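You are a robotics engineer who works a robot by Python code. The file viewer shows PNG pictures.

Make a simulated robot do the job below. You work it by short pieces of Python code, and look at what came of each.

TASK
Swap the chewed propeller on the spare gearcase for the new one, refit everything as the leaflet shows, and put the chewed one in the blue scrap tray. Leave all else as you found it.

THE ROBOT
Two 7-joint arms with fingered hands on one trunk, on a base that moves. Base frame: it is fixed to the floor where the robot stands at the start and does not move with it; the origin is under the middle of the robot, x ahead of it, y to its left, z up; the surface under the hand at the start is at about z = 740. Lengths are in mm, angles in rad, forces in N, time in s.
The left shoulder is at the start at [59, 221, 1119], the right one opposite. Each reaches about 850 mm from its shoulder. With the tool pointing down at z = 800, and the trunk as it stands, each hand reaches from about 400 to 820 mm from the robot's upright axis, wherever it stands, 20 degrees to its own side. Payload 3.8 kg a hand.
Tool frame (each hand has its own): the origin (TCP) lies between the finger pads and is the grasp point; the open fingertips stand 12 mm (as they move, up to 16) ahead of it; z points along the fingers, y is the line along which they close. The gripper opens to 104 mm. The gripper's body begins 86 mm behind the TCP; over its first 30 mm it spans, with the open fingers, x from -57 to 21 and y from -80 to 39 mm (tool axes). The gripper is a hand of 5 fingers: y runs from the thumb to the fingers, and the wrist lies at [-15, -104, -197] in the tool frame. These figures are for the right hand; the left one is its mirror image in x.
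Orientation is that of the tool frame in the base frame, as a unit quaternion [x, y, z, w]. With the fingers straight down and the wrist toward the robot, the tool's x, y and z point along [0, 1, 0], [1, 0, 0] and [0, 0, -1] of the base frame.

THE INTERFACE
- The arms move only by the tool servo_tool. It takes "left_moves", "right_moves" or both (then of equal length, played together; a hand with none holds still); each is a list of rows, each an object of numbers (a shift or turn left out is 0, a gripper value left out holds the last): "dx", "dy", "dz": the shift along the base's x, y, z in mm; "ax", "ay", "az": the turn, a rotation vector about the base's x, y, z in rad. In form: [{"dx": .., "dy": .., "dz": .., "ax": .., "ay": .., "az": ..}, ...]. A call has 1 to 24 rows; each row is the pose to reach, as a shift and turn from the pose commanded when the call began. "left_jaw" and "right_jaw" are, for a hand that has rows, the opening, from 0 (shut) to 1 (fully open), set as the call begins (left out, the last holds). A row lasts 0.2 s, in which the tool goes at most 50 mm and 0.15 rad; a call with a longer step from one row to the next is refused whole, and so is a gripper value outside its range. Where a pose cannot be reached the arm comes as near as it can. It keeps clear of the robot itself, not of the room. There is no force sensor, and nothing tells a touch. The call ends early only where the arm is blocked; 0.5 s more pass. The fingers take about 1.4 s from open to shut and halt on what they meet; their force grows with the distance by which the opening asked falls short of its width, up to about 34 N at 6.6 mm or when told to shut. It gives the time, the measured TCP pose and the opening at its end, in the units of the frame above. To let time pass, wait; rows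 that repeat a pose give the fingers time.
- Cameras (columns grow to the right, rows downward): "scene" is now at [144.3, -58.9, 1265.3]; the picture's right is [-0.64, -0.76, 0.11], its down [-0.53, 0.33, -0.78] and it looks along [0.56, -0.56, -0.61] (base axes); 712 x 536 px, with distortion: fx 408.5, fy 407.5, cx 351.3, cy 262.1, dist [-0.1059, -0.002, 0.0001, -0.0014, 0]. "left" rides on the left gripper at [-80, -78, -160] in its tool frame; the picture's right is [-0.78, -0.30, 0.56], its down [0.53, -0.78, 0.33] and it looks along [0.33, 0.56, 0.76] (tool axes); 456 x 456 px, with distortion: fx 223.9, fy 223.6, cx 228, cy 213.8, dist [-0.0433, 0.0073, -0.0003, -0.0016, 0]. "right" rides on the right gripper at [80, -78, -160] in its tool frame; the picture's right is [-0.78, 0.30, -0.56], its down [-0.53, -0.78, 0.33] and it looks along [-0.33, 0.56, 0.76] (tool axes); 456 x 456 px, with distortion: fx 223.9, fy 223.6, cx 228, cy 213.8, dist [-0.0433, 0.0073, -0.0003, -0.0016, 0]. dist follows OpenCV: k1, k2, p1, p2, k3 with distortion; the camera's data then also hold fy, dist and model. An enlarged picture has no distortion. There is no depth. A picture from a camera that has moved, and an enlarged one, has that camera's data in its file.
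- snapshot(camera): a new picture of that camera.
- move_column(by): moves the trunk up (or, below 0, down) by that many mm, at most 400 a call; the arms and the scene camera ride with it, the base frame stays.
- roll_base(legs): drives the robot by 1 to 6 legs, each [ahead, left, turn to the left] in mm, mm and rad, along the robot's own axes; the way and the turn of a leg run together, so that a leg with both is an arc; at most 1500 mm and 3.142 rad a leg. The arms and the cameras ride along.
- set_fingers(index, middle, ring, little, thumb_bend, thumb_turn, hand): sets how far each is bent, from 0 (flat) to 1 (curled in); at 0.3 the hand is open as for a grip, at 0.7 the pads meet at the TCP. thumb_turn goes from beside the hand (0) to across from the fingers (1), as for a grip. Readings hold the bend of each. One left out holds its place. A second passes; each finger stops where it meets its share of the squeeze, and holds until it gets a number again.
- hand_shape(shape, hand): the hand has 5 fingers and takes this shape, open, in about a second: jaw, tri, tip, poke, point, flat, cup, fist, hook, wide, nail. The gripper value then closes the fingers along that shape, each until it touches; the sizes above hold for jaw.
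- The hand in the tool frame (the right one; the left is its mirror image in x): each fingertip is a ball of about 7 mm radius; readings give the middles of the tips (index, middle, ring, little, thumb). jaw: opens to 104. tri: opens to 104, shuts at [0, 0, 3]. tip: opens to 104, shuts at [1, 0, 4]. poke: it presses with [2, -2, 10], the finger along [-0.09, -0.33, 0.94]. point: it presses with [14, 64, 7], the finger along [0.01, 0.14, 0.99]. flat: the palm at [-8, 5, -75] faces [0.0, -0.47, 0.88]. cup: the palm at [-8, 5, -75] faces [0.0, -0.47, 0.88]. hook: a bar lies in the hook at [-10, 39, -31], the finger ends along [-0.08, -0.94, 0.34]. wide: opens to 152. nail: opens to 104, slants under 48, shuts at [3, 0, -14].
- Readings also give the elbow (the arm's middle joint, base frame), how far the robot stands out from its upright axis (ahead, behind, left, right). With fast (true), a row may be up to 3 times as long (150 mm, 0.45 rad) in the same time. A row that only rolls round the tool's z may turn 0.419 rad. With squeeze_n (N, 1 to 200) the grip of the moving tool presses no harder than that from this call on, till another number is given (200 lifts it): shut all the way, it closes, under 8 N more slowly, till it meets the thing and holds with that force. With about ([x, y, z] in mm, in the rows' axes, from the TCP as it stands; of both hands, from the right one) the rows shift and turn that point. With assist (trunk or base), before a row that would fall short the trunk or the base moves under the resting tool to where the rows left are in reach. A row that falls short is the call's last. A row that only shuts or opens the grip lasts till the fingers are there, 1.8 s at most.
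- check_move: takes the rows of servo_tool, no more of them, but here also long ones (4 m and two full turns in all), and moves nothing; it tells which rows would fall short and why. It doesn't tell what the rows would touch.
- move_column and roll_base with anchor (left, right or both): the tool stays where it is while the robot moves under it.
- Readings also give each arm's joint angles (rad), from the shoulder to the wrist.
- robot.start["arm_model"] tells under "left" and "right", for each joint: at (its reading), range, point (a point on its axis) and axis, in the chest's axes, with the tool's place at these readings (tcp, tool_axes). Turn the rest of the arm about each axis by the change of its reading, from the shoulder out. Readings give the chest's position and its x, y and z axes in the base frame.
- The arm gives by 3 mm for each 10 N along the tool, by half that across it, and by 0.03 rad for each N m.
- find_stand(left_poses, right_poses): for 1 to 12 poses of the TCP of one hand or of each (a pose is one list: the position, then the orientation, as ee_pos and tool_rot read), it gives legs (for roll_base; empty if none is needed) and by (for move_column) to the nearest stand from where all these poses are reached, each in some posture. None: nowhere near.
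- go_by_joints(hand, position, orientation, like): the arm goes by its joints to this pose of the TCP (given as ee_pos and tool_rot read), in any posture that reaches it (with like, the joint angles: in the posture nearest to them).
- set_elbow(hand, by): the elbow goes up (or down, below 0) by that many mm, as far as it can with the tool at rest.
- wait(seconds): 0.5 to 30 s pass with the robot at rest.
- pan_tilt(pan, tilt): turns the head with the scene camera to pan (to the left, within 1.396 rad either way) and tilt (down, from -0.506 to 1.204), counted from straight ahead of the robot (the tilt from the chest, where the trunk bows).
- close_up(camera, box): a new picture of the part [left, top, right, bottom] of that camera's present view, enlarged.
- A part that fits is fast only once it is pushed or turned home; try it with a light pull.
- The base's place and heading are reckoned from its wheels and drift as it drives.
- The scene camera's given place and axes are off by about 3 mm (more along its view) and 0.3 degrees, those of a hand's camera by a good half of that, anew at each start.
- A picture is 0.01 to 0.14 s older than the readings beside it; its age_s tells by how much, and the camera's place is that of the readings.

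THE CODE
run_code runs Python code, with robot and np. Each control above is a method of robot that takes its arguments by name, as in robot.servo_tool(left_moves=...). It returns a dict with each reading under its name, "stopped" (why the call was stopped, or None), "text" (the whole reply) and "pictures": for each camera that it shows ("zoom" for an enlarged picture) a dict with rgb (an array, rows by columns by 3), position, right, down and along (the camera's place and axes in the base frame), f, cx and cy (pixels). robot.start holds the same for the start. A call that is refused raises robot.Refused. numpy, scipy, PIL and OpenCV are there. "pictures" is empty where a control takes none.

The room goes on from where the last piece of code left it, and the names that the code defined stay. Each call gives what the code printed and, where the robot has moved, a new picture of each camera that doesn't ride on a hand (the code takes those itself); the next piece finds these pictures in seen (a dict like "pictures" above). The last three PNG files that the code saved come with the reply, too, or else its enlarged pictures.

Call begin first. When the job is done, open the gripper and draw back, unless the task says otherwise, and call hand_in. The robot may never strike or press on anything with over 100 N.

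Request:
begin()

```text
The code runs in /workdir/runs/start0.
t: 0.0
left_ee_pos: [486.8, -98.9, 1126.6]
left_tool_rot: [0.708, 0.706, -0.001, 0.0]
left_grip_width: 103.7
left_shape: jaw
left_bend: [0.3, 0.3, 0.3, 0.3, 0.3, 0.97]
left_fingertips: [[-5.5, 57.8, 3.6], [11.7, 58.4, 4.0], [27.6, 60.9, 0.1], [43.5, 57.3, -19.0], [-0.3, -59.2, 2.3]]
left_joint angles: [1.782, -0.012, -1.002, 1.531, 0.864, -2.011, 1.197]
left_elbow: [347.2, 192.9, 1145.9]
right_ee_pos: [338.7, -491.6, 1182.3]
right_tool_rot: [0.707, 0.707, 0.0, 0.0]
right_grip_width: 103.7
right_shape: jaw
right_bend: [0.3, 0.3, 0.3, 0.3, 0.3, 0.97]
right_fingertips: [[5.9, 58.3, 3.1], [-10.5, 59.4, 4.4], [-28.2, 59.8, 0.8], [-43.3, 57.2, -18.3], [-0.1, -59.3, 2.4]]
right_joint angles: [0.241, 1.384, 1.0, 1.838, 1.52, -2.011, 0.12]
right_elbow: [80.0, -516.0, 1090.3]
trunk travel left (down, up): [-200.0, 256.0]
robot x, y, heading: [-1.6, -1.5, 0.005]
stands out: [563.0, 316.0, 295.0, 569.0]
chest position: [19.5, 0.1, 1125.9]
chest axes: [[0.9851, 0.0, -0.1721], [0.0, 1.0, 0.0002], [0.1721, -0.0002, 0.9851]]
head pan, tilt: [-0.709, 0.536]
at 0 s; pictures: scene
```

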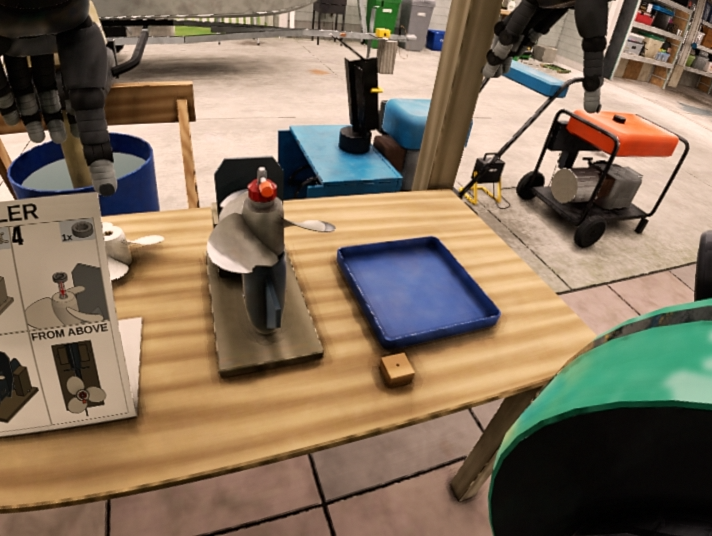

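```python
import numpy as np, cv2
from PIL import Image
print(robot.start.keys())
print(robot.start['arm_model'])
def save(p, name):
    Image.fromarray(p['rgb']).save(name)
r=robot.close_up(camera='scene', box=[170,140,370,390])
print(r['text'])
p=r['pictures']; print(p.keys()); save(p['zoom'],'a.png')
r=robot.snapshot(camera='left'); save(r['pictures']['left'],'b.png')
r=robot.snapshot(camera='right'); save(r['pictures']['right'],'c.png')
print({k:v for k,v in r['pictures']['right'].items() if k!='rgb'})
```

```text
dict_keys(['stopped', 'text', 't', 'left_ee_pos', 'left_tool_rot', 'left_grip_width', 'left_shape', 'left_bend', 'left_fingertips', 'left_joint angles', 'left_elbow', 'right_ee_pos', 'right_tool_rot', 'right_grip_width', 'right_shape', 'right_bend', 'right_fingertips', 'right_joint angles', 'right_elbow', 'trunk travel left (down, up)', 'robot x, y, heading', 'stands out', 'chest position', 'chest axes', 'head pan, tilt', 'pictures', 'arm_model'])
{'left': {'at': [1.78181, -0.01309, -1.00217, 1.53013, 0.86324, -2.0101, 1.19642], 'range': [[-1.15192, 2.96706], [-0.40143, 2.56563], [-2.56563, 2.56563], [0.03491, 2.51327], [-2.86234, 2.86234], [-2.00713, 2.00713], [-3.00197, 3.00197]], 'point': [[39.7, 152.3, 0.2], [39.7, 221.3, 0.2], [125.4, 220.1, 18.6], [321.5, 192.5, 76.9], [341.8, 104.8, 138.4], [323.0, -83.1, 257.1], [363.2, -83.1, 219.5]], 'axis': [[0.0, -1.0, 0.0002], [-0.2097, 0.0002, 0.9778], [-0.9777, 0.0131, -0.2097], [0.1698, -0.5386, -0.8253], [0.084, 0.8423, -0.5324], [-0.6358, -0.3661, -0.6795], [-0.7301, -0.0002, 0.6833]], 'slides': [False, False, False, False, False, False, False], 'tcp': [459.8, -98.1, 80.8], 'tool_axes': [[-0.0004, 1.0, -0.0002], [0.9851, 0.0005, 0.1719], [0.1719, -0.0002, -0.9851]]}, 'right': {'at': [0.24138, 1.38422, 0.9992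, 1.83836, 1.52088, -2.0101, 0.1206], 'range': [[-1.15192, 2.96706], [-0.40143, 2.56563], [-2.56563, 2.56563], [0.03491, 2.51327], [-2.86234, 2.86234], [-2.00713, 2.00713], [-3.00197, 3.00197]], 'point': [[39.7, -151.9, 0.2], [39.7, -220.9, 0.3], [43.6, -307.0, -15.5], [62.3, -512.5, -24.7], [98.1, -530.3, 76.8], [165.9, -505.8, 287.8], [206.0, -505.9, 250.2]], 'axis': [[0.0, -1.0, 0.0002], [-0.971, 0.0, -0.2393], [0.0443, -0.9827, -0.1799], [-0.9438, -0.1002, 0.3149], [0.3041, 0.1095, 0.9463], [0.0821, -0.9927, 0.0885], [0.7297, -0.0006, -0.6837]], 'slides': [False, False, False, False, False, False, False], 'tcp': [302.6, -491.0, 111.4], 'tool_axes': [[0.0002, 1.0, -0.0007], [0.9852, -0.0001, 0.1713], [0.1713, -0.0007, -0.9852]]}}
2.08 times; it has an f, cx and cy of its own
dict_keys(['zoom'])
{'position': array([ 260. , -411. , 1343.1]), 'right': array([ 0.2981, -0.7755,  0.5566]), 'down': array([-0.7764, -0.5361, -0.3313]), 'along': array([ 0.5552, -0.3333, -0.7619]), 'f': 223.9, 'cx': 228.0, 'cy': 213.8, 'fy': 223.6, 'dist': array([-0.0433,  0.0073, -0.0003, -0.0016,  0.    ]), 'model': 'radial', 'age_s': 0.025}
at 0 s; pictures: a.png, b.png, c.png
```

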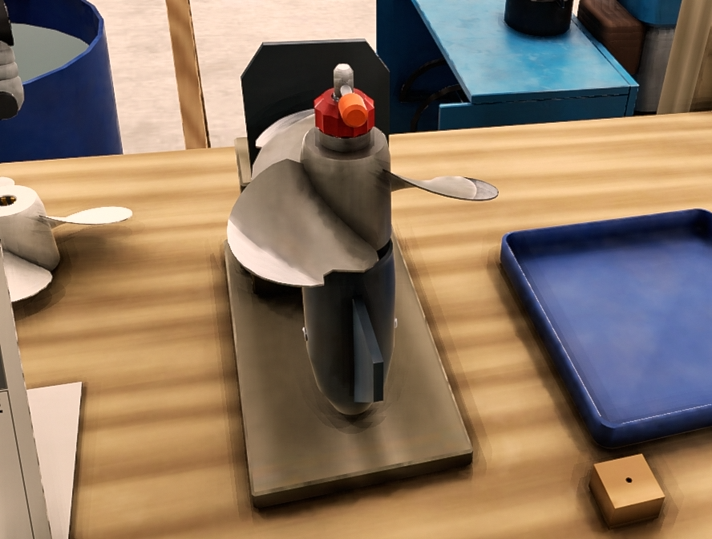

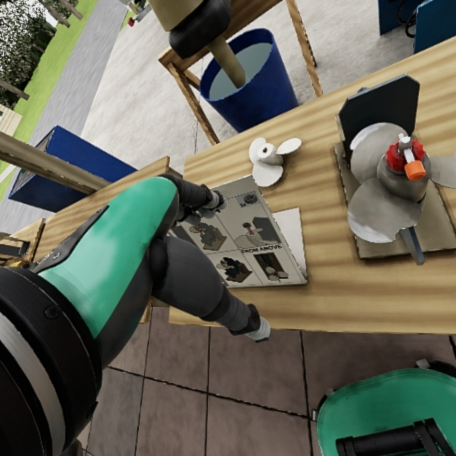

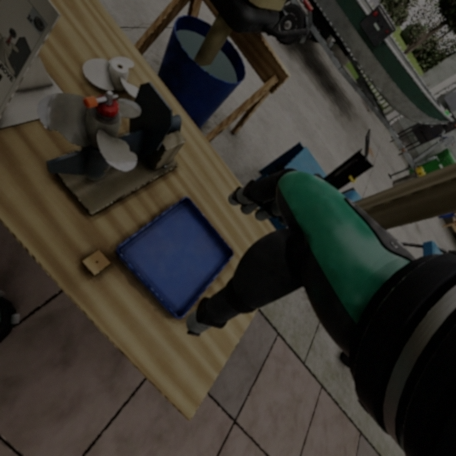

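```python
r=robot.pan_tilt(pan=-0.1, tilt=0.65)
print(r['text'])
r=robot.snapshot(camera='scene'); 
print({k:v for k,v in r['pictures']['scene'].items() if k!='rgb'})
```

```text
t: 1.4
left_ee_pos: [486.7, -98.9, 1126.6]
left_tool_rot: [0.708, 0.706, -0.001, 0.0]
left_grip_width: 103.7
left_shape: jaw
left_bend: [0.3, 0.3, 0.3, 0.3, 0.3, 0.97]
left_fingertips: [[-5.5, 57.8, 3.6], [11.7, 58.4, 4.0], [27.6, 60.9, 0.1], [43.5, 57.3, -19.0], [-0.3, -59.2, 2.3]]
left_joint angles: [1.782, -0.014, -1.002, 1.531, 0.864, -2.011, 1.197]
left_elbow: [347.2, 192.9, 1145.9]
right_ee_pos: [338.7, -491.6, 1182.3]
right_tool_rot: [0.707, 0.707, 0.0, 0.0]
right_grip_width: 103.7
right_shape: jaw
right_bend: [0.3, 0.3, 0.3, 0.3, 0.3, 0.97]
right_fingertips: [[5.9, 58.3, 3.1], [-10.5, 59.4, 4.4], [-28.2, 59.8, 0.8], [-43.3, 57.2, -18.3], [-0.1, -59.3, 2.4]]
right_joint angles: [0.241, 1.384, 1.0, 1.838, 1.52, -2.011, 0.12]
right_elbow: [80.0, -516.0, 1090.3]
trunk travel left (down, up): [-200.0, 256.0]
robot x, y, heading: [-1.6, -1.5, 0.005]
stands out: [563.0, 316.0, 295.0, 569.0]
chest position: [19.5, 0.1, 1125.9]
chest axes: [[0.9851, 0.0, -0.1721], [0.0, 1.0, 0.0002], [0.1721, -0.0002, 0.9851]]
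head pan, tilt: [-0.099, 0.648]
{'position': array([ 160.3,   -8.8, 1252.4]), 'right': array([-0.0977, -0.9951,  0.0169]), 'down': array([-0.729 ,  0.06  , -0.6818]), 'along': array([ 0.6775, -0.0789, -0.7313]), 'f': 408.5, 'cx': 351.3, 'cy': 262.1, 'fy': 407.5, 'dist': array([-1.059e-01, -2.000e-03,  1.000e-04, -1.400e-03,  0.000e+00]), 'model': 'radial', 'age_s': 0.05}
at 1 s; pictures: scene
```

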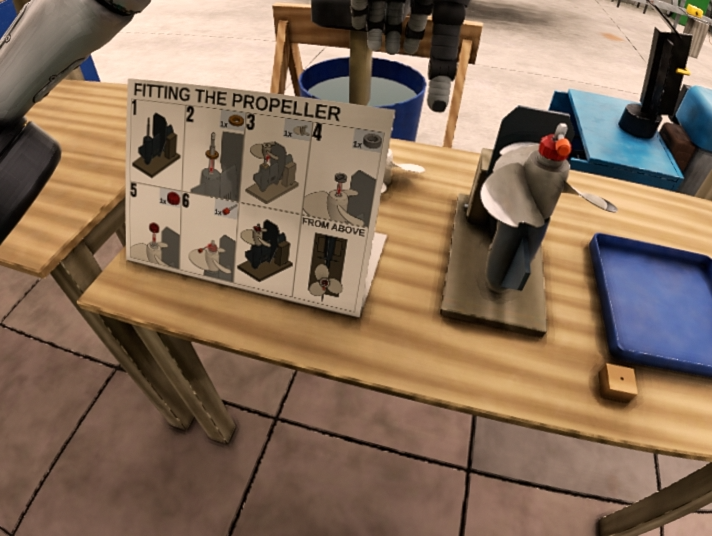

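```python
def zoom(cam, box, name=None):
    r=robot.close_up(camera=cam, box=[int(round(b)) for b in box])
    p=r['pictures']['zoom']
    if name: save(p,name)
    return p
zoom('scene',[115,70,400,325],'a.png')
zoom('scene',[120,95,260,200],'b.png')
zoom('scene',[240,105,390,225],'c.png')
```

```text
at 1 s; pictures: a.png, b.png, c.png
```

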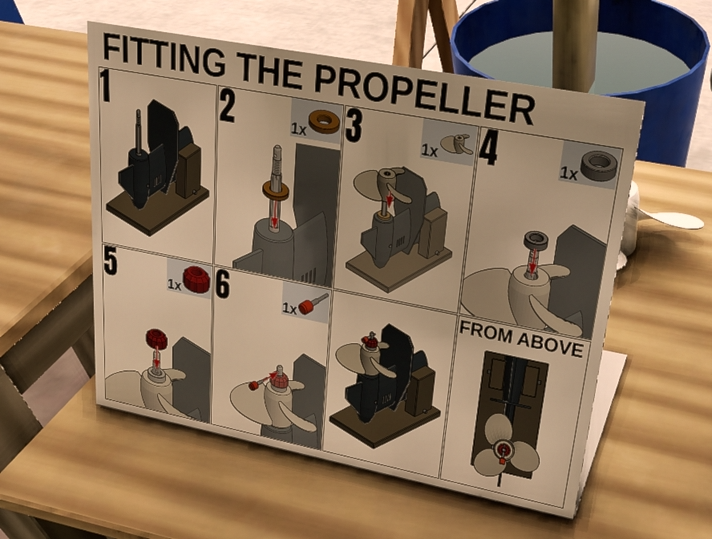

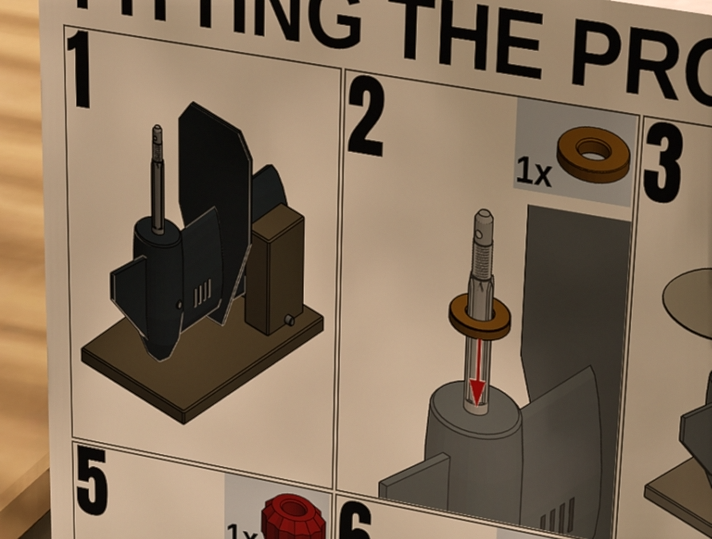

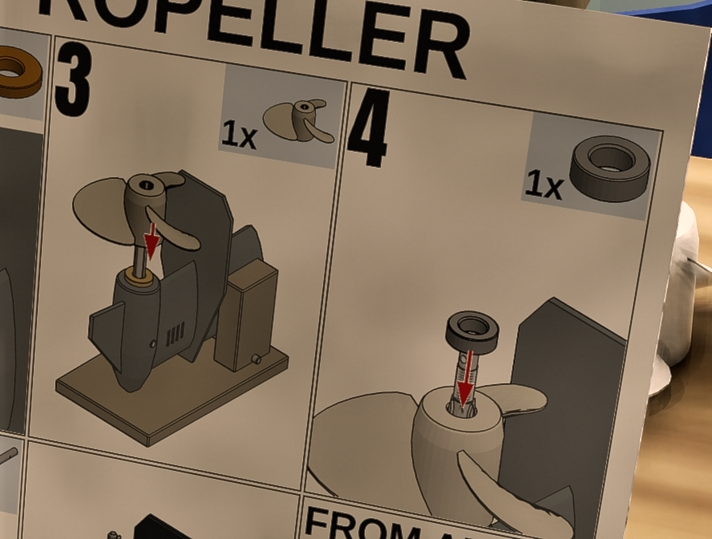

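```python
zoom('scene',[120,180,245,285],'a.png')
zoom('scene',[230,200,375,315],'b.png')
zoom('scene',[515,110,605,180],'c.png')
```

```text
at 1 s; pictures: a.png, b.png, c.png
```

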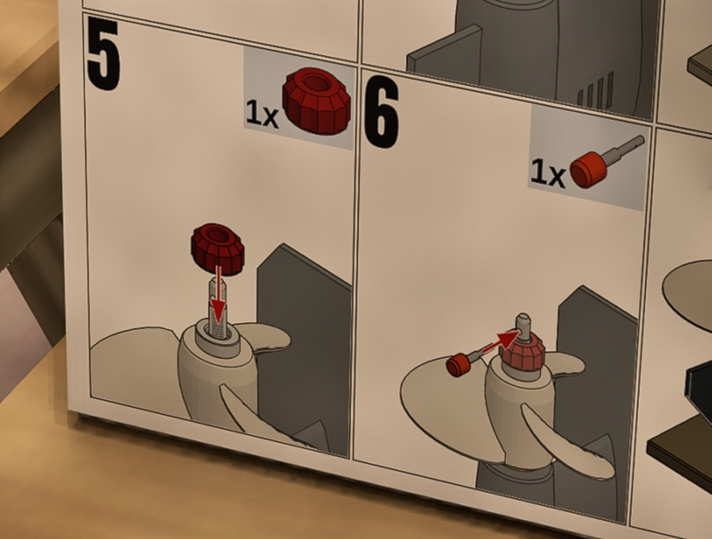

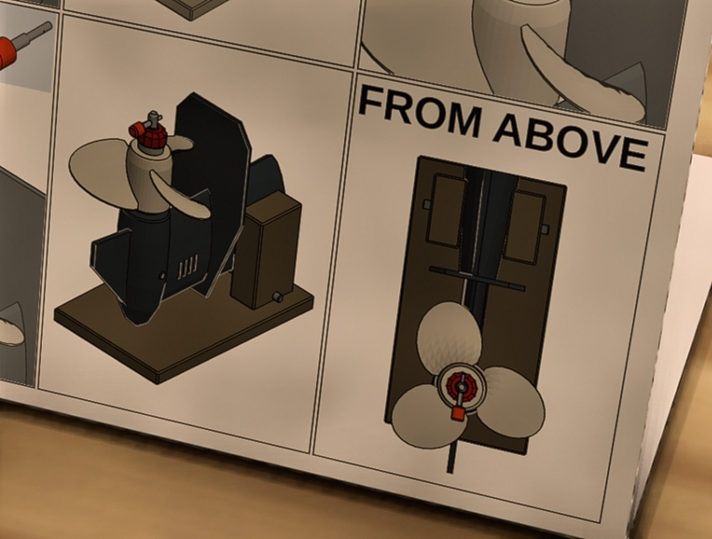

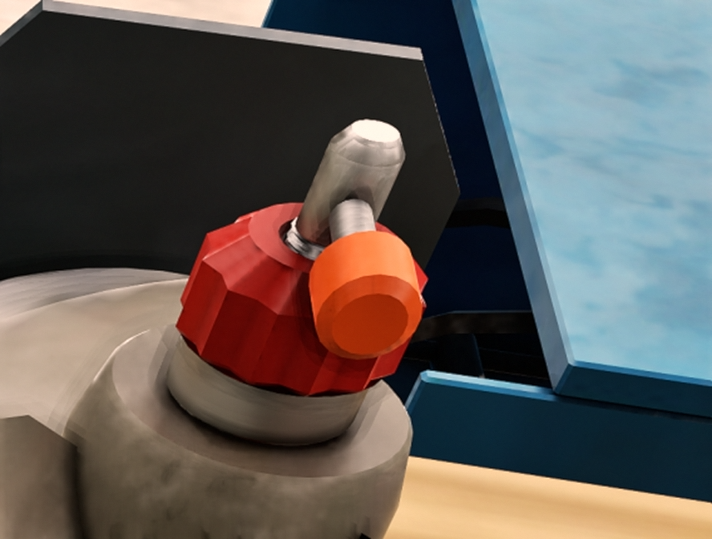

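```python
from scipy.spatial.transform import Rotation as Rot
def ray(p,u,v):
    fy=p.get('fy',p['f'])
    if 'dist' in p and p['dist'] is not None and np.any(np.array(p['dist'])!=0):
        K=np.array([[p['f'],0,p['cx']],[0,fy,p['cy']],[0,0,1]])
        xy=cv2.undistortPointsIter(np.array([[[u,v]]],float),K,np.array(p['dist'],float),None,None,(3,100,1e-9))[0,0]
    else:
        xy=np.array([(u-p['cx'])/p['f'],(v-p['cy'])/fy])
    d=xy[0]*np.array(p['right'])+xy[1]*np.array(p['down'])+np.array(p['along'])
    return np.array(p['position'],float), d/np.linalg.norm(d)
def proj(p,X):
    X=np.atleast_2d(np.array(X,float))-np.array(p['position'])
    c=np.stack([X@np.array(p['right']),X@np.array(p['down']),X@np.array(p['along'])],1)
    x=c[:,0]/c[:,2]; y=c[:,1]/c[:,2]
    if 'dist' in p and p['dist'] is not None:
        k1,k2,p1,p2,k3=p['dist']; r2=x*x+y*y; s=1+k1*r2+k2*r2*r2+k3*r2**3
        x,y=x*s+2*p1*x*y+p2*(r2+2*x*x), y*s+p1*(r2+2*y*y)+2*p2*x*y
    o=np.stack([p['cx']+p['f']*x,p['cy']+p.get('fy',p['f'])*y],1)
    return o[0] if len(o)==1 else o
def onz(p,u,v,z):
    o,d=ray(p,u,v); return o+d*(z-o[2])/d[2]
def tri(*obs):
    A=np.zeros((3,3));b=np.zeros(3);R=[]
    for p,u,v in obs:
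        o,d=ray(p,u,v);M=np.eye(3)-np.outer(d,d);A+=M;b+=M@o;R.append((o,M))
    X=np.linalg.solve(A,b)
    return X,[round(float(np.linalg.norm(M@(X-o))),2) for o,M in R]
def snap(cam,name=None):
    p=robot.snapshot(camera=cam)['pictures'][cam]
    if name: save(p,name)
    return p
def zat(cam,X,half,name=None,gain=None):
    p=snap(cam); u,v=proj(p,X); H,W=p['rgb'].shape[:2]
    hw=half*W/H
    u=min(max(u,hw),W-hw); v=min(max(v,half),H-half)
    z=zoom(cam,[u-hw,v-half,u+hw,v+half])
    if name:
        im=z['rgb']
        if gain is None: gain=1.0 if cam!='right' else 2.0
        if gain!=1: im=np.clip(255*(im/255.*gain)**0.9,0,255).astype(np.uint8)
        Image.fromarray(im).save(name)
    return z
np.set_printoptions(precision=2,suppress=True,linewidth=150)
S1=zoom('scene',[515,110,605,180],'a.png')
L1=zoom('left',[370,120,446,196],'b.png')
R1=zoom('right',[70,70,146,146]); Image.fromarray(np.clip(R1['rgb']*2.0,0,255).astype(np.uint8)).save('c.png')
print({k:v for k,v in L1.items() if k!='rgb'}, L1['rgb'].shape)
```

```text
{'position': array([ 409.6, -178.4, 1285.4]), 'right': array([-0.3 , -0.78, -0.56]), 'down': array([-0.78,  0.54, -0.33]), 'along': array([ 0.55,  0.34, -0.76]), 'f': 1217.7, 'cx': -788.4, 'cy': 544.4, 'age_s': 0.025} (456, 456, 3)
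at 1 s; pictures: a.png, b.png, c.png
```

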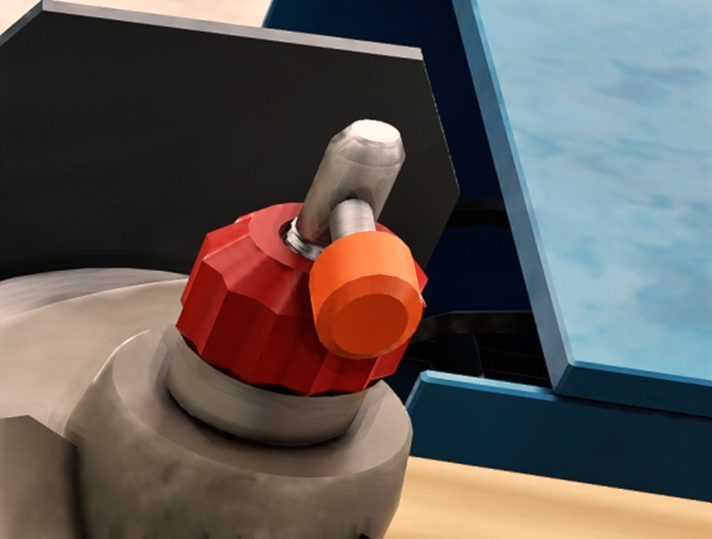

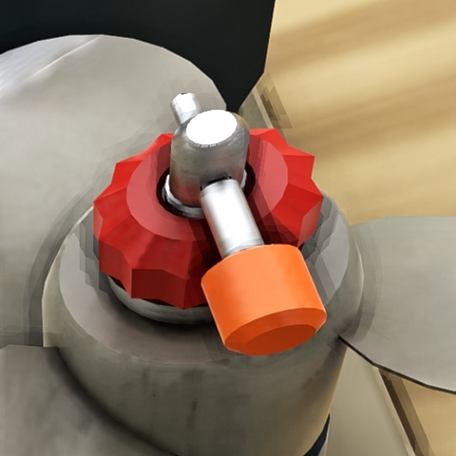

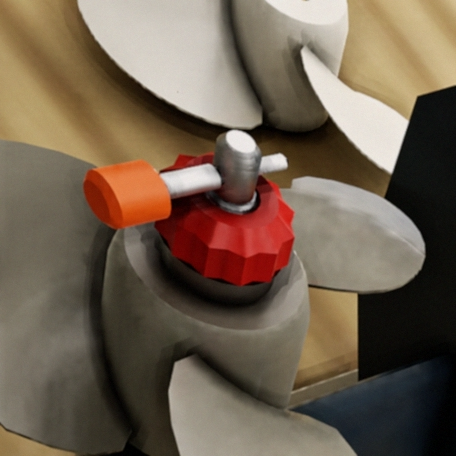

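```python
top,e=tri((S1,375,131),(L1,211,127),(R1,241,141)); print('top',top,e)
hd,e=tri((S1,370,318),(L1,277,338),(R1,98,200)); print('pin head face',hd,e)
tp,e=tri((L1,183,98),(R1,285,161)); print('pin tip',tp,e)
S0=robot.start['pictures']['scene']
S=snap('scene'); L=snap('left'); Rr=snap('right')
print('block', tri((S0,398,365),(Rr,96,263),(S,622,378)))
for n,(u,v) in dict(t1=(338,250),t2=(436,237),t3=(499,315),t4=(388,343)).items(): print(n,onz(S0,u,v,760))
for n,(u,v) in dict(b1=(220,376),b2=(323,358),e1=(0,503),e2=(540,382),c=(595,339),c2=(450,190),c3=(160,212),lf=(136,418),lf2=(142,318)).items(): print(n,onz(S0,u,v,740))
print('newprop',tri((L,268,150),(Rr,121,65)))
print('base corner',tri((S0,323,352),(Rr,90,212),(S,546,331)))
```

```text
top [ 535.48 -282.89 1047.57] [0.49, 1.5, 1.5]
pin head face [ 499.83 -269.01 1037.28] [0.41, 1.45, 1.36]
pin tip [ 548.84 -288.75 1037.63] [1.52, 1.52]
block (array([ 359.17, -406.02,  772.07]), [1.42, 0.27, 1.18])
t1 [ 646.58 -521.59  760.  ]
t2 [ 566.81 -746.25  760.  ]
t3 [ 330.3  -652.84  760.  ]
t4 [ 404.44 -432.46  760.  ]
b1 [ 513.58 -189.25  740.  ]
b2 [ 452.96 -337.62  740.  ]
e1 [487.95 128.46 740.  ]
e2 [ 200.87 -599.42  740.  ]
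c [ 180.3  -787.62  740.  ]
c2 [  722.59 -1002.66   740.  ]
c3 [1000.88 -277.89  740.  ]
lf [514.03 -62.44 740.  ]
lf2 [ 692.75 -134.13  740.  ]
newprop (array([ 835.5 , -155.41,  841.49]), [5.21, 5.21])
base corner (array([ 451.83, -331.49,  764.74]), [3.65, 4.27, 0.75])
at 1 s; pictures: none, as the robot has not moved
```

```python
def st(r):
    print('t',r['t'],'stopped',r['stopped'])
    for h in ('left','right'):
        print(h,r[h+'_ee_pos'],r[h+'_tool_rot'],'w',r[h+'_grip_width'],'q',r[h+'_joint angles'],'elb',r[h+'_elbow'])
    print('base',r['robot x, y, heading'],'chest',r['chest position'],r['trunk travel left (down, up)'])
r=robot.move_column(by=150); st(r)
print(r['chest axes'], r['stands out'])
r=robot.pan_tilt(pan=-0.4, tilt=0.65)
S2=snap('scene'); L2=snap('left','b.png'); R2=snap('right','c.png')
```

```text
t 3.9 stopped None
left [487.8, -98.4, 1275.7] [0.707, 0.708, -0.001, -0.001] w 103.7 q [1.517, -0.119, -0.853, 1.395, 0.597, -2.011, 0.991] elb [306.5, 166.3, 1269.6]
right [337.9, -491.6, 1333.4] [0.706, 0.708, 0.0, 0.001] w 103.7 q [0.468, 1.379, 0.569, 1.782, 1.449, -1.95, 0.11] elb [59.4, -511.7, 1249.3]
base [-1.5, -1.5, 0.005] chest [-19.3, 0.2, 1278.4] [-350.0, 106.0]
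[[0.9994, 0.0001, -0.0335], [-0.0001, 1.0, 0.0003], [0.0335, -0.0003, 0.9994]] [564.0, 316.0, 295.0, 570.0]
at 5 s; pictures: scene, b.png, c.png
```

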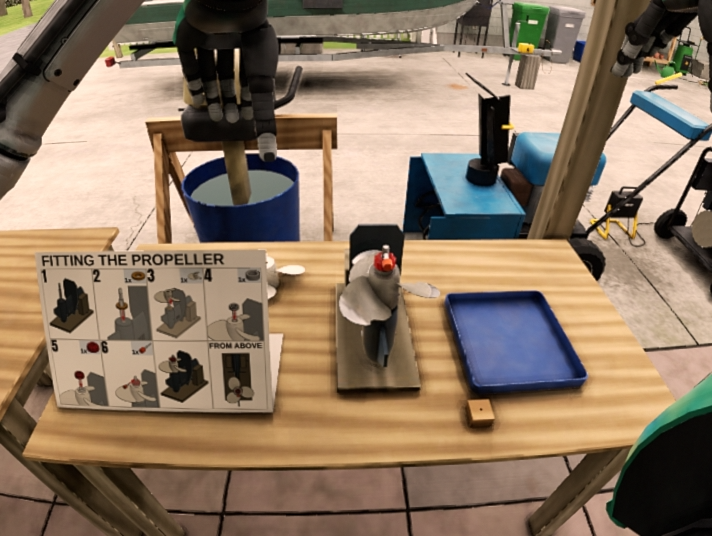

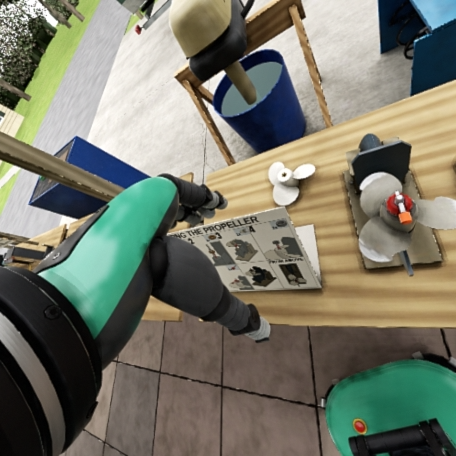

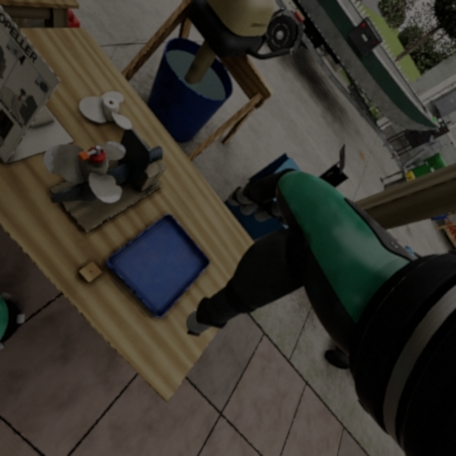

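```python
L3=zoom('left',[255,145,330,220],'a.png')
R3=zoom('right',[70,75,145,150]); Image.fromarray(np.clip(R3['rgb']*2.0,0,255).astype(np.uint8)).save('b.png')
L4=zoom('left',[326,130,456,280],'c.png')
```

```text
at 5 s; pictures: a.png, b.png, c.png
```

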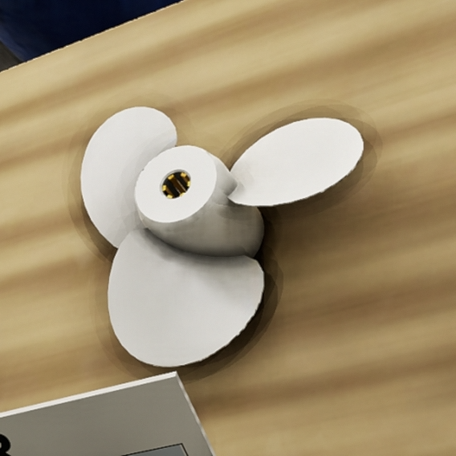

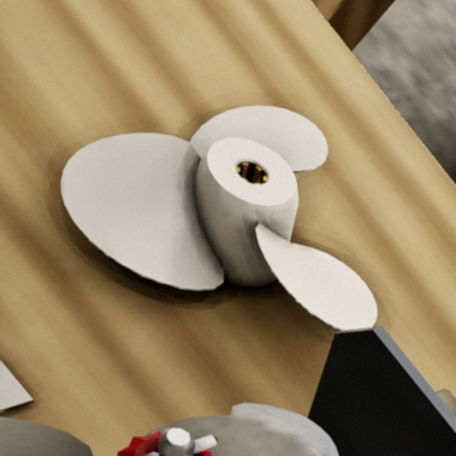

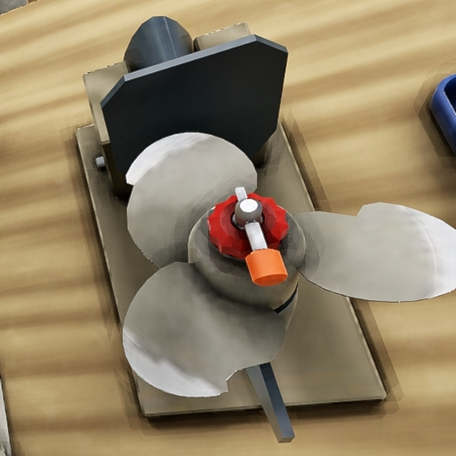

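```python
print('newprop top',tri((L3,176,184),(R3,252,172)))
print('leaflet top right',tri((L3,177,372),(S2,265,250)))
print('plate corner',tri((L4,254,36),(R3,381,328)))
print('shaft top',tri((L4,248,206),(R3,178,437),(S1,375,131),(L1,211,127),(R1,241,141)))
print('leaflet base corner',tri((R3,33,401),(S2,283,334),(S0,142,318)))
AM=robot.start['arm_model']
def fk(h,q,full=False):
    m=AM[h]; T=np.eye(4); pts=[]; axs=[]
    for i in range(7):
        a=np.array(m['axis'][i]);a=a/np.linalg.norm(a);p=np.array(m['point'][i])
        pts.append(T[:3,:3]@p+T[:3,3]); axs.append(T[:3,:3]@a)
        R=Rot.from_rotvec(a*(q[i]-m['at'][i])).as_matrix()
        A=np.eye(4);A[:3,:3]=R;A[:3,3]=p-R@p
        T=T@A
    P=T[:3,:3]@np.array(m['tcp'])+T[:3,3]; R=T[:3,:3]@np.array(m['tool_axes']).T
    return (P,R,np.array(pts),np.array(axs)) if full else (P,R)
C=np.array(r['chest position']); CA=np.array(r['chest axes']).T
for h in ('left','right'):
    P,R=fk(h,r[h+'_joint angles']); print(C+CA@P, r[h+'_ee_pos'], Rot.from_matrix(CA@R).as_quat())
    print(C+fk(h,r[h+'_joint angles'],True)[2]@CA.T)
```

```text
newprop top (array([ 860.59, -146.76,  818.85]), [2.7, 2.7])
leaflet top right (array([ 654.46, -119.33, 1003.15]), [1.52, 1.52])
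plate corner (array([ 584.5 , -319.67, 1104.44]), [0.2, 0.2])
shaft top (array([ 535.59, -283.39, 1047.67]), [1.96, 2.44, 0.91, 1.71, 1.29])
leaflet base corner (array([ 698.02, -134.39,  737.23]), [2.64, 1.23, 1.68])
[ 485.47  -99.4  1276.74] [487.3, -98.3, 1276.1] [ 0.71  0.71 -0.   -0.  ]
[[  18.59  151.4  1276.02]
 [  18.59  220.4  1276.04]
 [ 105.31  209.94 1268.63]
 [ 306.46  163.54 1270.88]
 [ 350.27   84.56 1331.95]
 [ 381.52  -84.37 1474.21]
 [ 414.56  -84.38 1430.17]]
[ 336.52 -491.8  1333.63] [337.7, -491.0, 1332.9] [0.71 0.71 0.   0.  ]
[[  18.59 -152.8  1275.96]
 [  18.57 -221.8  1276.05]
 [  25.63 -307.81 1260.87]
 [  57.96 -511.54 1250.28]
 [ 117.26 -529.81 1340.01]
 [ 231.12 -506.75 1530.34]
 [ 264.39 -506.82 1486.58]]
at 5 s; pictures: none, as the robot has not moved
```

```python
r=robot.roll_base(legs=[[0,0,-0.385]]); st(r)
r=robot.pan_tilt(pan=0.0, tilt=1.15)
print(r['stands out'])
```

```text
t 6.5 stopped None
left [411.6, -279.4, 1277.5] [0.832, 0.555, 0.0, -0.001] w 103.7 q [1.518, -0.119, -0.853, 1.393, 0.597, -2.009, 0.99] elb [347.3, 32.8, 1271.5]
right [120.5, -583.6, 1333.2] [0.832, 0.554, 0.001, 0.002] w 103.6 q [0.468, 1.377, 0.571, 1.78, 1.449, -1.95, 0.112] elb [-142.6, -493.2, 1252.5]
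base [-0.5, 0.9, -0.4] chest [-20.9, 7.6, 1277.0] [-348.0, 109.0]
[564.0, 359.0, 349.0, 570.0]
at 8 s; pictures: scene
```

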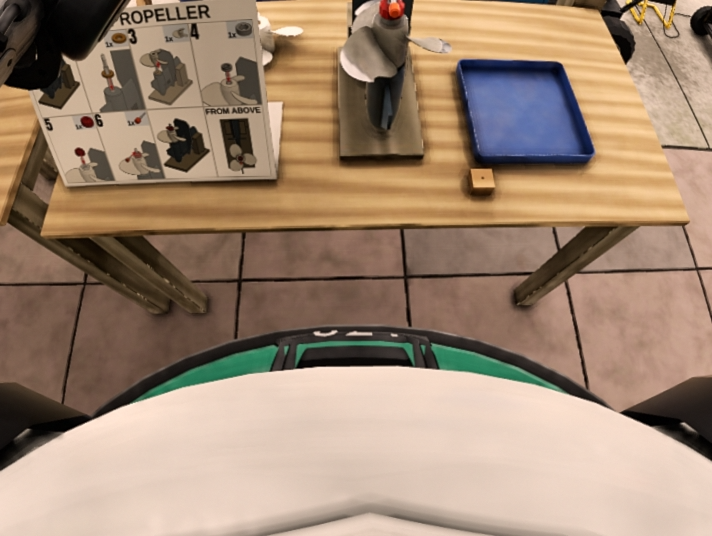

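```python
TH=-0.382
U=np.array([np.cos(TH),np.sin(TH),0]); V=np.array([-np.sin(TH),np.cos(TH),0]); Z=np.array([0,0,1.])
BM=np.stack([U,V,Z],1)
def W(u,v,z): return BM@np.array([u,v,z],float)
def B(X): return np.array(X,float)@BM
last=r
def pose(h,r=None):
    r=r or last
    return np.array(r[h+'_ee_pos'],float), Rot.from_quat(r[h+'_tool_rot']).as_matrix()
def Rz(a): return Rot.from_rotvec([0,0,a]).as_matrix()
def Rax(ax,a): return Rot.from_rotvec(np.array(ax,float)/np.linalg.norm(ax)*a).as_matrix()
def Rdown(yaw=0):  # yaw relative to bench; tool y along U at yaw 0
    return Rz(yaw)@np.stack([V,U,-Z],1)
def row(d,rv): return dict(dx=float(d[0]),dy=float(d[1]),dz=float(d[2]),ax=float(rv[0]),ay=float(rv[1]),az=float(rv[2]))
def brief(h,r=None):
    r=r or last; P,R=pose(h,r)
    print(h,'uvz',B(P),'z',B(R[:,2]),'y',B(R[:,1]),'w',r[h+'_grip_width'],'q',r[h+'_joint angles'],'elb',B(r[h+'_elbow']).round(),'stop',r['stopped'])
def servo(h,rows,jaw=None,**kw):
    global last
    a={h+'_moves':rows}
    if jaw is not None: a[h+'_jaw']=float(jaw)
    last=robot.servo_tool(**a,**kw)
    if last['stopped']: print('STOPPED:',last['stopped'])
    return last
def rel(h,d=(0,0,0),rv=(0,0,0),step=30,astep=0.12,jaw=None,hold=0,**kw):
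    d=np.array(d,float); rv=np.array(rv,float)
    n=int(max(1,np.ceil(np.linalg.norm(d)/step),np.ceil(np.linalg.norm(rv)/astep)))
    k=int(np.ceil(n/(24-hold))); m=int(np.ceil(n/k))
    for j in range(k):
        rows=[row(d/k*(i+1)/m,rv/k*(i+1)/m) for i in range(m)]
        if j==k-1: rows+= [rows[-1]]*hold
        r=servo(h,rows,jaw if j==0 else None,**kw)
        if r['stopped']: break
    return r
def goto(h,P=None,R=None,check=True,**kw):
    P0,R0=pose(h)
    d=np.zeros(3) if P is None else np.array(P,float)-P0
    rv=np.zeros(3) if R is None else Rot.from_matrix(R@R0.T).as_rotvec()
    return rel(h,d,rv,**kw)
def chk(h,poses):
    P0,R0=pose(h)
    rows=[row(np.array(P)-P0,Rot.from_matrix(R@R0.T).as_rotvec()) for P,R in poses]
    r=robot.check_move(**{h+'_moves':rows}); print(r['text'])
def do(fn,**kw):
    global last
    r=getattr(robot,fn)(**kw)
    if 'left_ee_pos' in r: last=r
    if r.get('stopped'): print('STOPPED:',r['stopped'])
    return r
do('pan_tilt',pan=-0.3,tilt=0.55)
brief('left');brief('right')
chk('right',[(W(450,-230,1230),Rdown(0))])
goto('right',W(450,-230,1230),Rdown(0.0)); brief('right')
```

```text
left uvz [ 487.11 -105.95 1276.  ] z [-0.  0. -1.] y [ 1.   -0.01 -0.  ] w 103.7 q [1.518, -0.119, -0.853, 1.393, 0.597, -2.009, 0.99] elb [ 310.  160. 1272.] stop None
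right uvz [ 331.26 -496.5  1333.  ] z [ 0. -0. -1.] y [ 1.   -0.01  0.  ] w 103.6 q [0.468, 1.381, 0.569, 1.78, 1.45, -1.95, 0.112] elb [  52. -515. 1251.] stop None
every row is in reach
right fingertips at the last pose, as now bent (base frame): [[388.0, -396.0, 1228.0], [382.0, -412.0, 1227.0], [376.0, -428.0, 1231.0], [368.0, -441.0, 1250.0], [277.0, -358.0, 1228.0]]
right uvz [ 448.46 -229.46 1229.5 ] z [ 0.  0. -1.] y [ 1.   -0.01  0.  ] w 103.6 q [-0.192, 2.257, 0.508, 2.096, 1.747, -0.956, 0.916] elb [  83. -440. 1460.] stop None
at 12 s; pictures: scene
```

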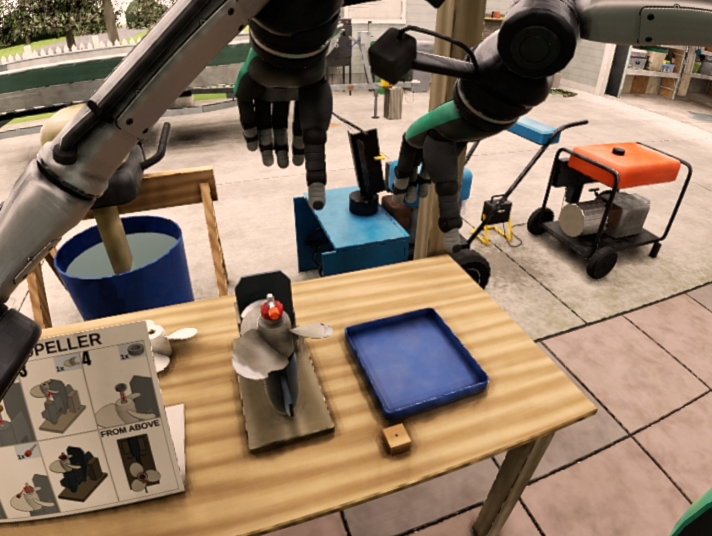

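```python
goto('left',W(480,180,1260),Rdown(0.0)); brief('left')
goto('right',W(470,-150,1220),Rdown(0.9)); brief('right')
ims=[]
for sh in ('jaw','tri','tip','nail'):
    do('hand_shape',shape=sh,hand='right')
    servo('right',[row((0,0,0),(0,0,0))],jaw=18/104)
    print(sh,last['right_grip_width'],last['right_fingertips'],last['right_bend'])
    P,R=pose('right')
    a=zat('scene',P-R[:,2]*30,70)['rgb']
    b=zat('right',P,70)['rgb']; b=np.clip(b*2.0,0,255).astype(np.uint8)
    ims.append(np.hstack([cv2.resize(a,(604,456)),b]))
Image.fromarray(np.vstack(ims[:2])).save('a.png');Image.fromarray(np.vstack(ims[2:])).save('b.png')
```

```text
left uvz [ 477.21  181.58 1256.3 ] z [-0. -0. -1.] y [ 1. -0. -0.] w 103.7 q [1.587, 0.93, -1.005, 1.967, 1.22, -1.724, 0.909] elb [ 222.  440. 1290.] stop None
right uvz [ 471.22 -150.38 1220.3 ] z [-0. -0. -1.] y [ 0.62  0.78 -0.  ] w 103.6 q [-0.648, 2.243, 0.894, 1.827, 2.218, -0.894, -0.234] elb [ 152. -436. 1419.] stop None
jaw 17.5 [[6.7, 15.3, 4.5], [-10.5, 15.3, 3.8], [-27.1, 15.0, 0.6], [-42.8, 18.8, -10.9], [0.1, -14.4, 1.2]] [0.64, 0.64, 0.63, 0.63, 0.63, 1.0]
tri 14.1 [[8.7, 15.1, 4.0], [-8.7, 15.4, 4.5], [-24.9, -6.7, -56.3], [-36.3, -7.4, -61.8], [0.5, -16.2, 3.5]] [0.63, 0.63, 0.95, 0.96, 0.65, 1.0]
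tip 18.1 [[1.0, 11.8, 3.3], [-9.3, -4.0, -47.1], [-24.9, -6.7, -56.3], [-35.5, -8.4, -61.4], [-0.7, -14.0, 1.8]] [0.67, 0.93, 0.95, 0.96, 0.62, 1.0]
nail 18.6 [[2.7, 15.4, -14.0], [-9.3, -4.0, -47.1], [-24.8, -6.7, -54.4], [-35.8, -8.0, -61.8], [1.5, -17.6, -14.3]] [0.73, 0.93, 0.95, 0.96, 0.5, 1.0]
at 29 s; pictures: scene, a.png, b.png
```

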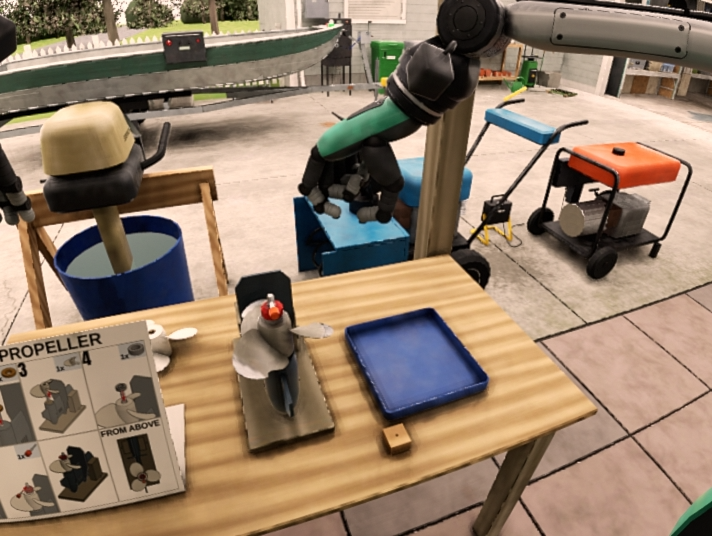

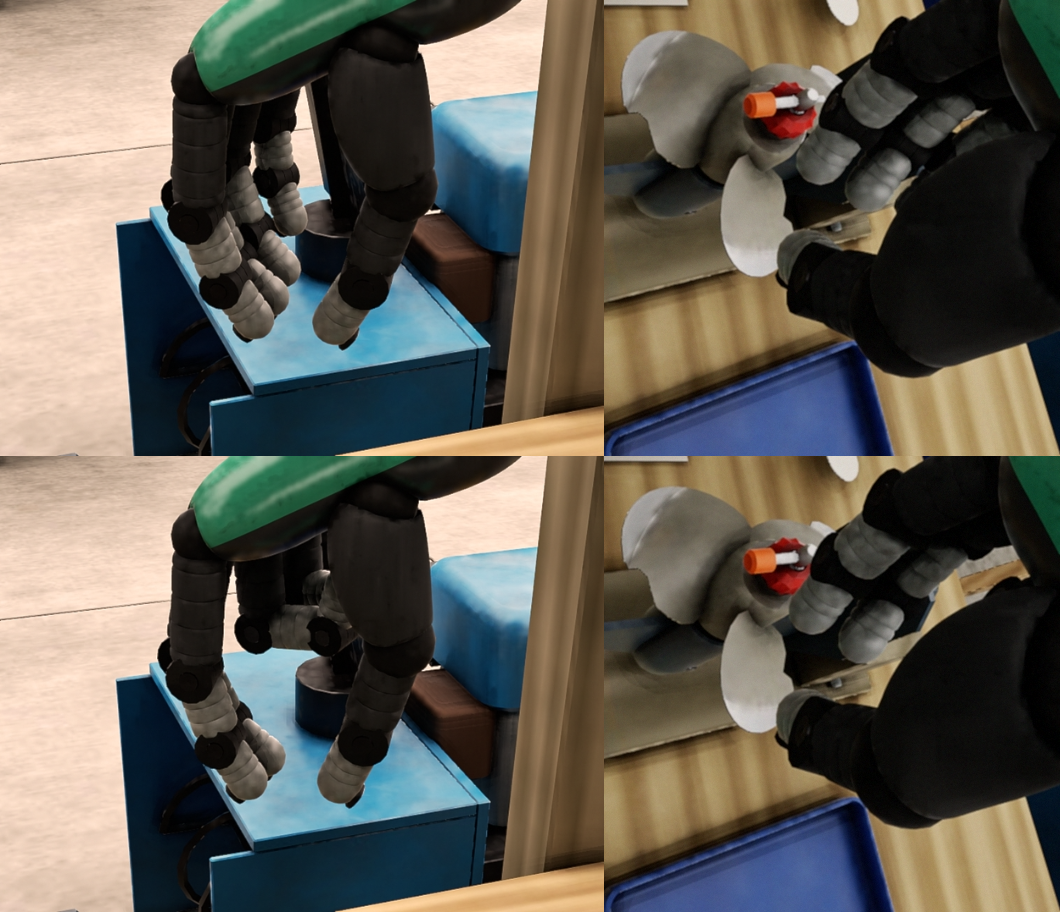

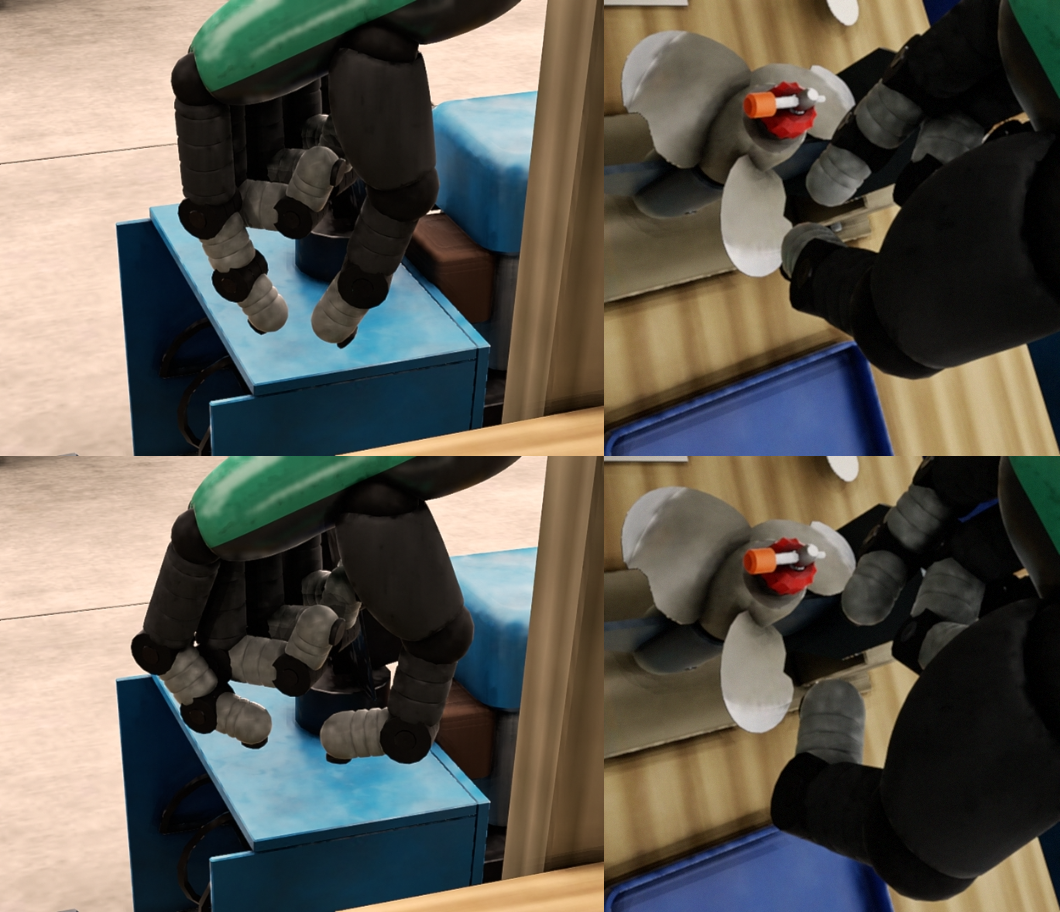

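```python
X,e=tri((L4,128,73),(R3,381,328),(S2,357,224)); print('plate corner',B(X),e)
X,e=tri((L4,254,35),(S2,394,224)); print('plate corner',B(X),e)
do('hand_shape',shape='tri',hand='right')
TOP=np.array([535.6,-283.2,1047.6]); print(B(TOP))
views=[]
def grab(cam,X,half=38):
    z=zat(cam,X,half); 
    z['hand']=pose(cam) if cam!='scene' else None; z['cam']=cam
    return z
def montage(zs,name,X=None,size=300,cols=4,crop=None):
    ts=[]
    for z in zs:
        im=z['rgb'].copy()
        if z.get('cam')=='right': im=np.clip(im*1.8,0,255).astype(np.uint8)
        if X is not None:
            for x in np.atleast_2d(X):
                u,v=proj(z,x); cv2.drawMarker(im,(int(round(u)),int(round(v))),(0,255,0),cv2.MARKER_CROSS,10,1)
        h,w=im.shape[:2]
        if w>h: im=im[:,(w-h)//2:(w-h)//2+h]
        ts.append(cv2.resize(im,(size,size),interpolation=cv2.INTER_AREA))
    while len(ts)%cols: ts.append(np.zeros_like(ts[0]))
    Image.fromarray(np.vstack([np.hstack(ts[i:i+cols]) for i in range(0,len(ts),cols)])).save(name)
T0=B(TOP)
plan=[((T0[0]-20,T0[1]-20,1130),0.9),((T0[0]-20,T0[1]-20,1110),0.3),((T0[0]-20,T0[1]-40,1110),-0.3),((T0[0],T0[1]-30,1110),1.5)]
chk('right',[(W(*p),Rdown(y)) for p,y in plan])
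```

```text
plate corner [ 727.77  -27.18 1006.28] [4.33, 1.61, 3.96]
plate corner [ 723.43  -94.1  1009.42] [3.29, 3.29]
[ 602.56  -63.13 1047.6 ]
right hand would fall short: row 3, 4 (row 3: joint 1, 2 at its end (1 is at the shoulder); short by 15.0 mm and 0.506 rad; another posture of the arm reaches the last pose; with assist the robot looks for a place from which the rows are in reach)
right fingertips at the last pose, as now bent (base frame): [[542.0, -256.0, 1108.0], [556.0, -266.0, 1108.0], [544.0, -328.0, 1167.0], [553.0, -333.0, 1173.0], [498.0, -363.0, 1110.0]]
at 30 s; pictures: scene
```

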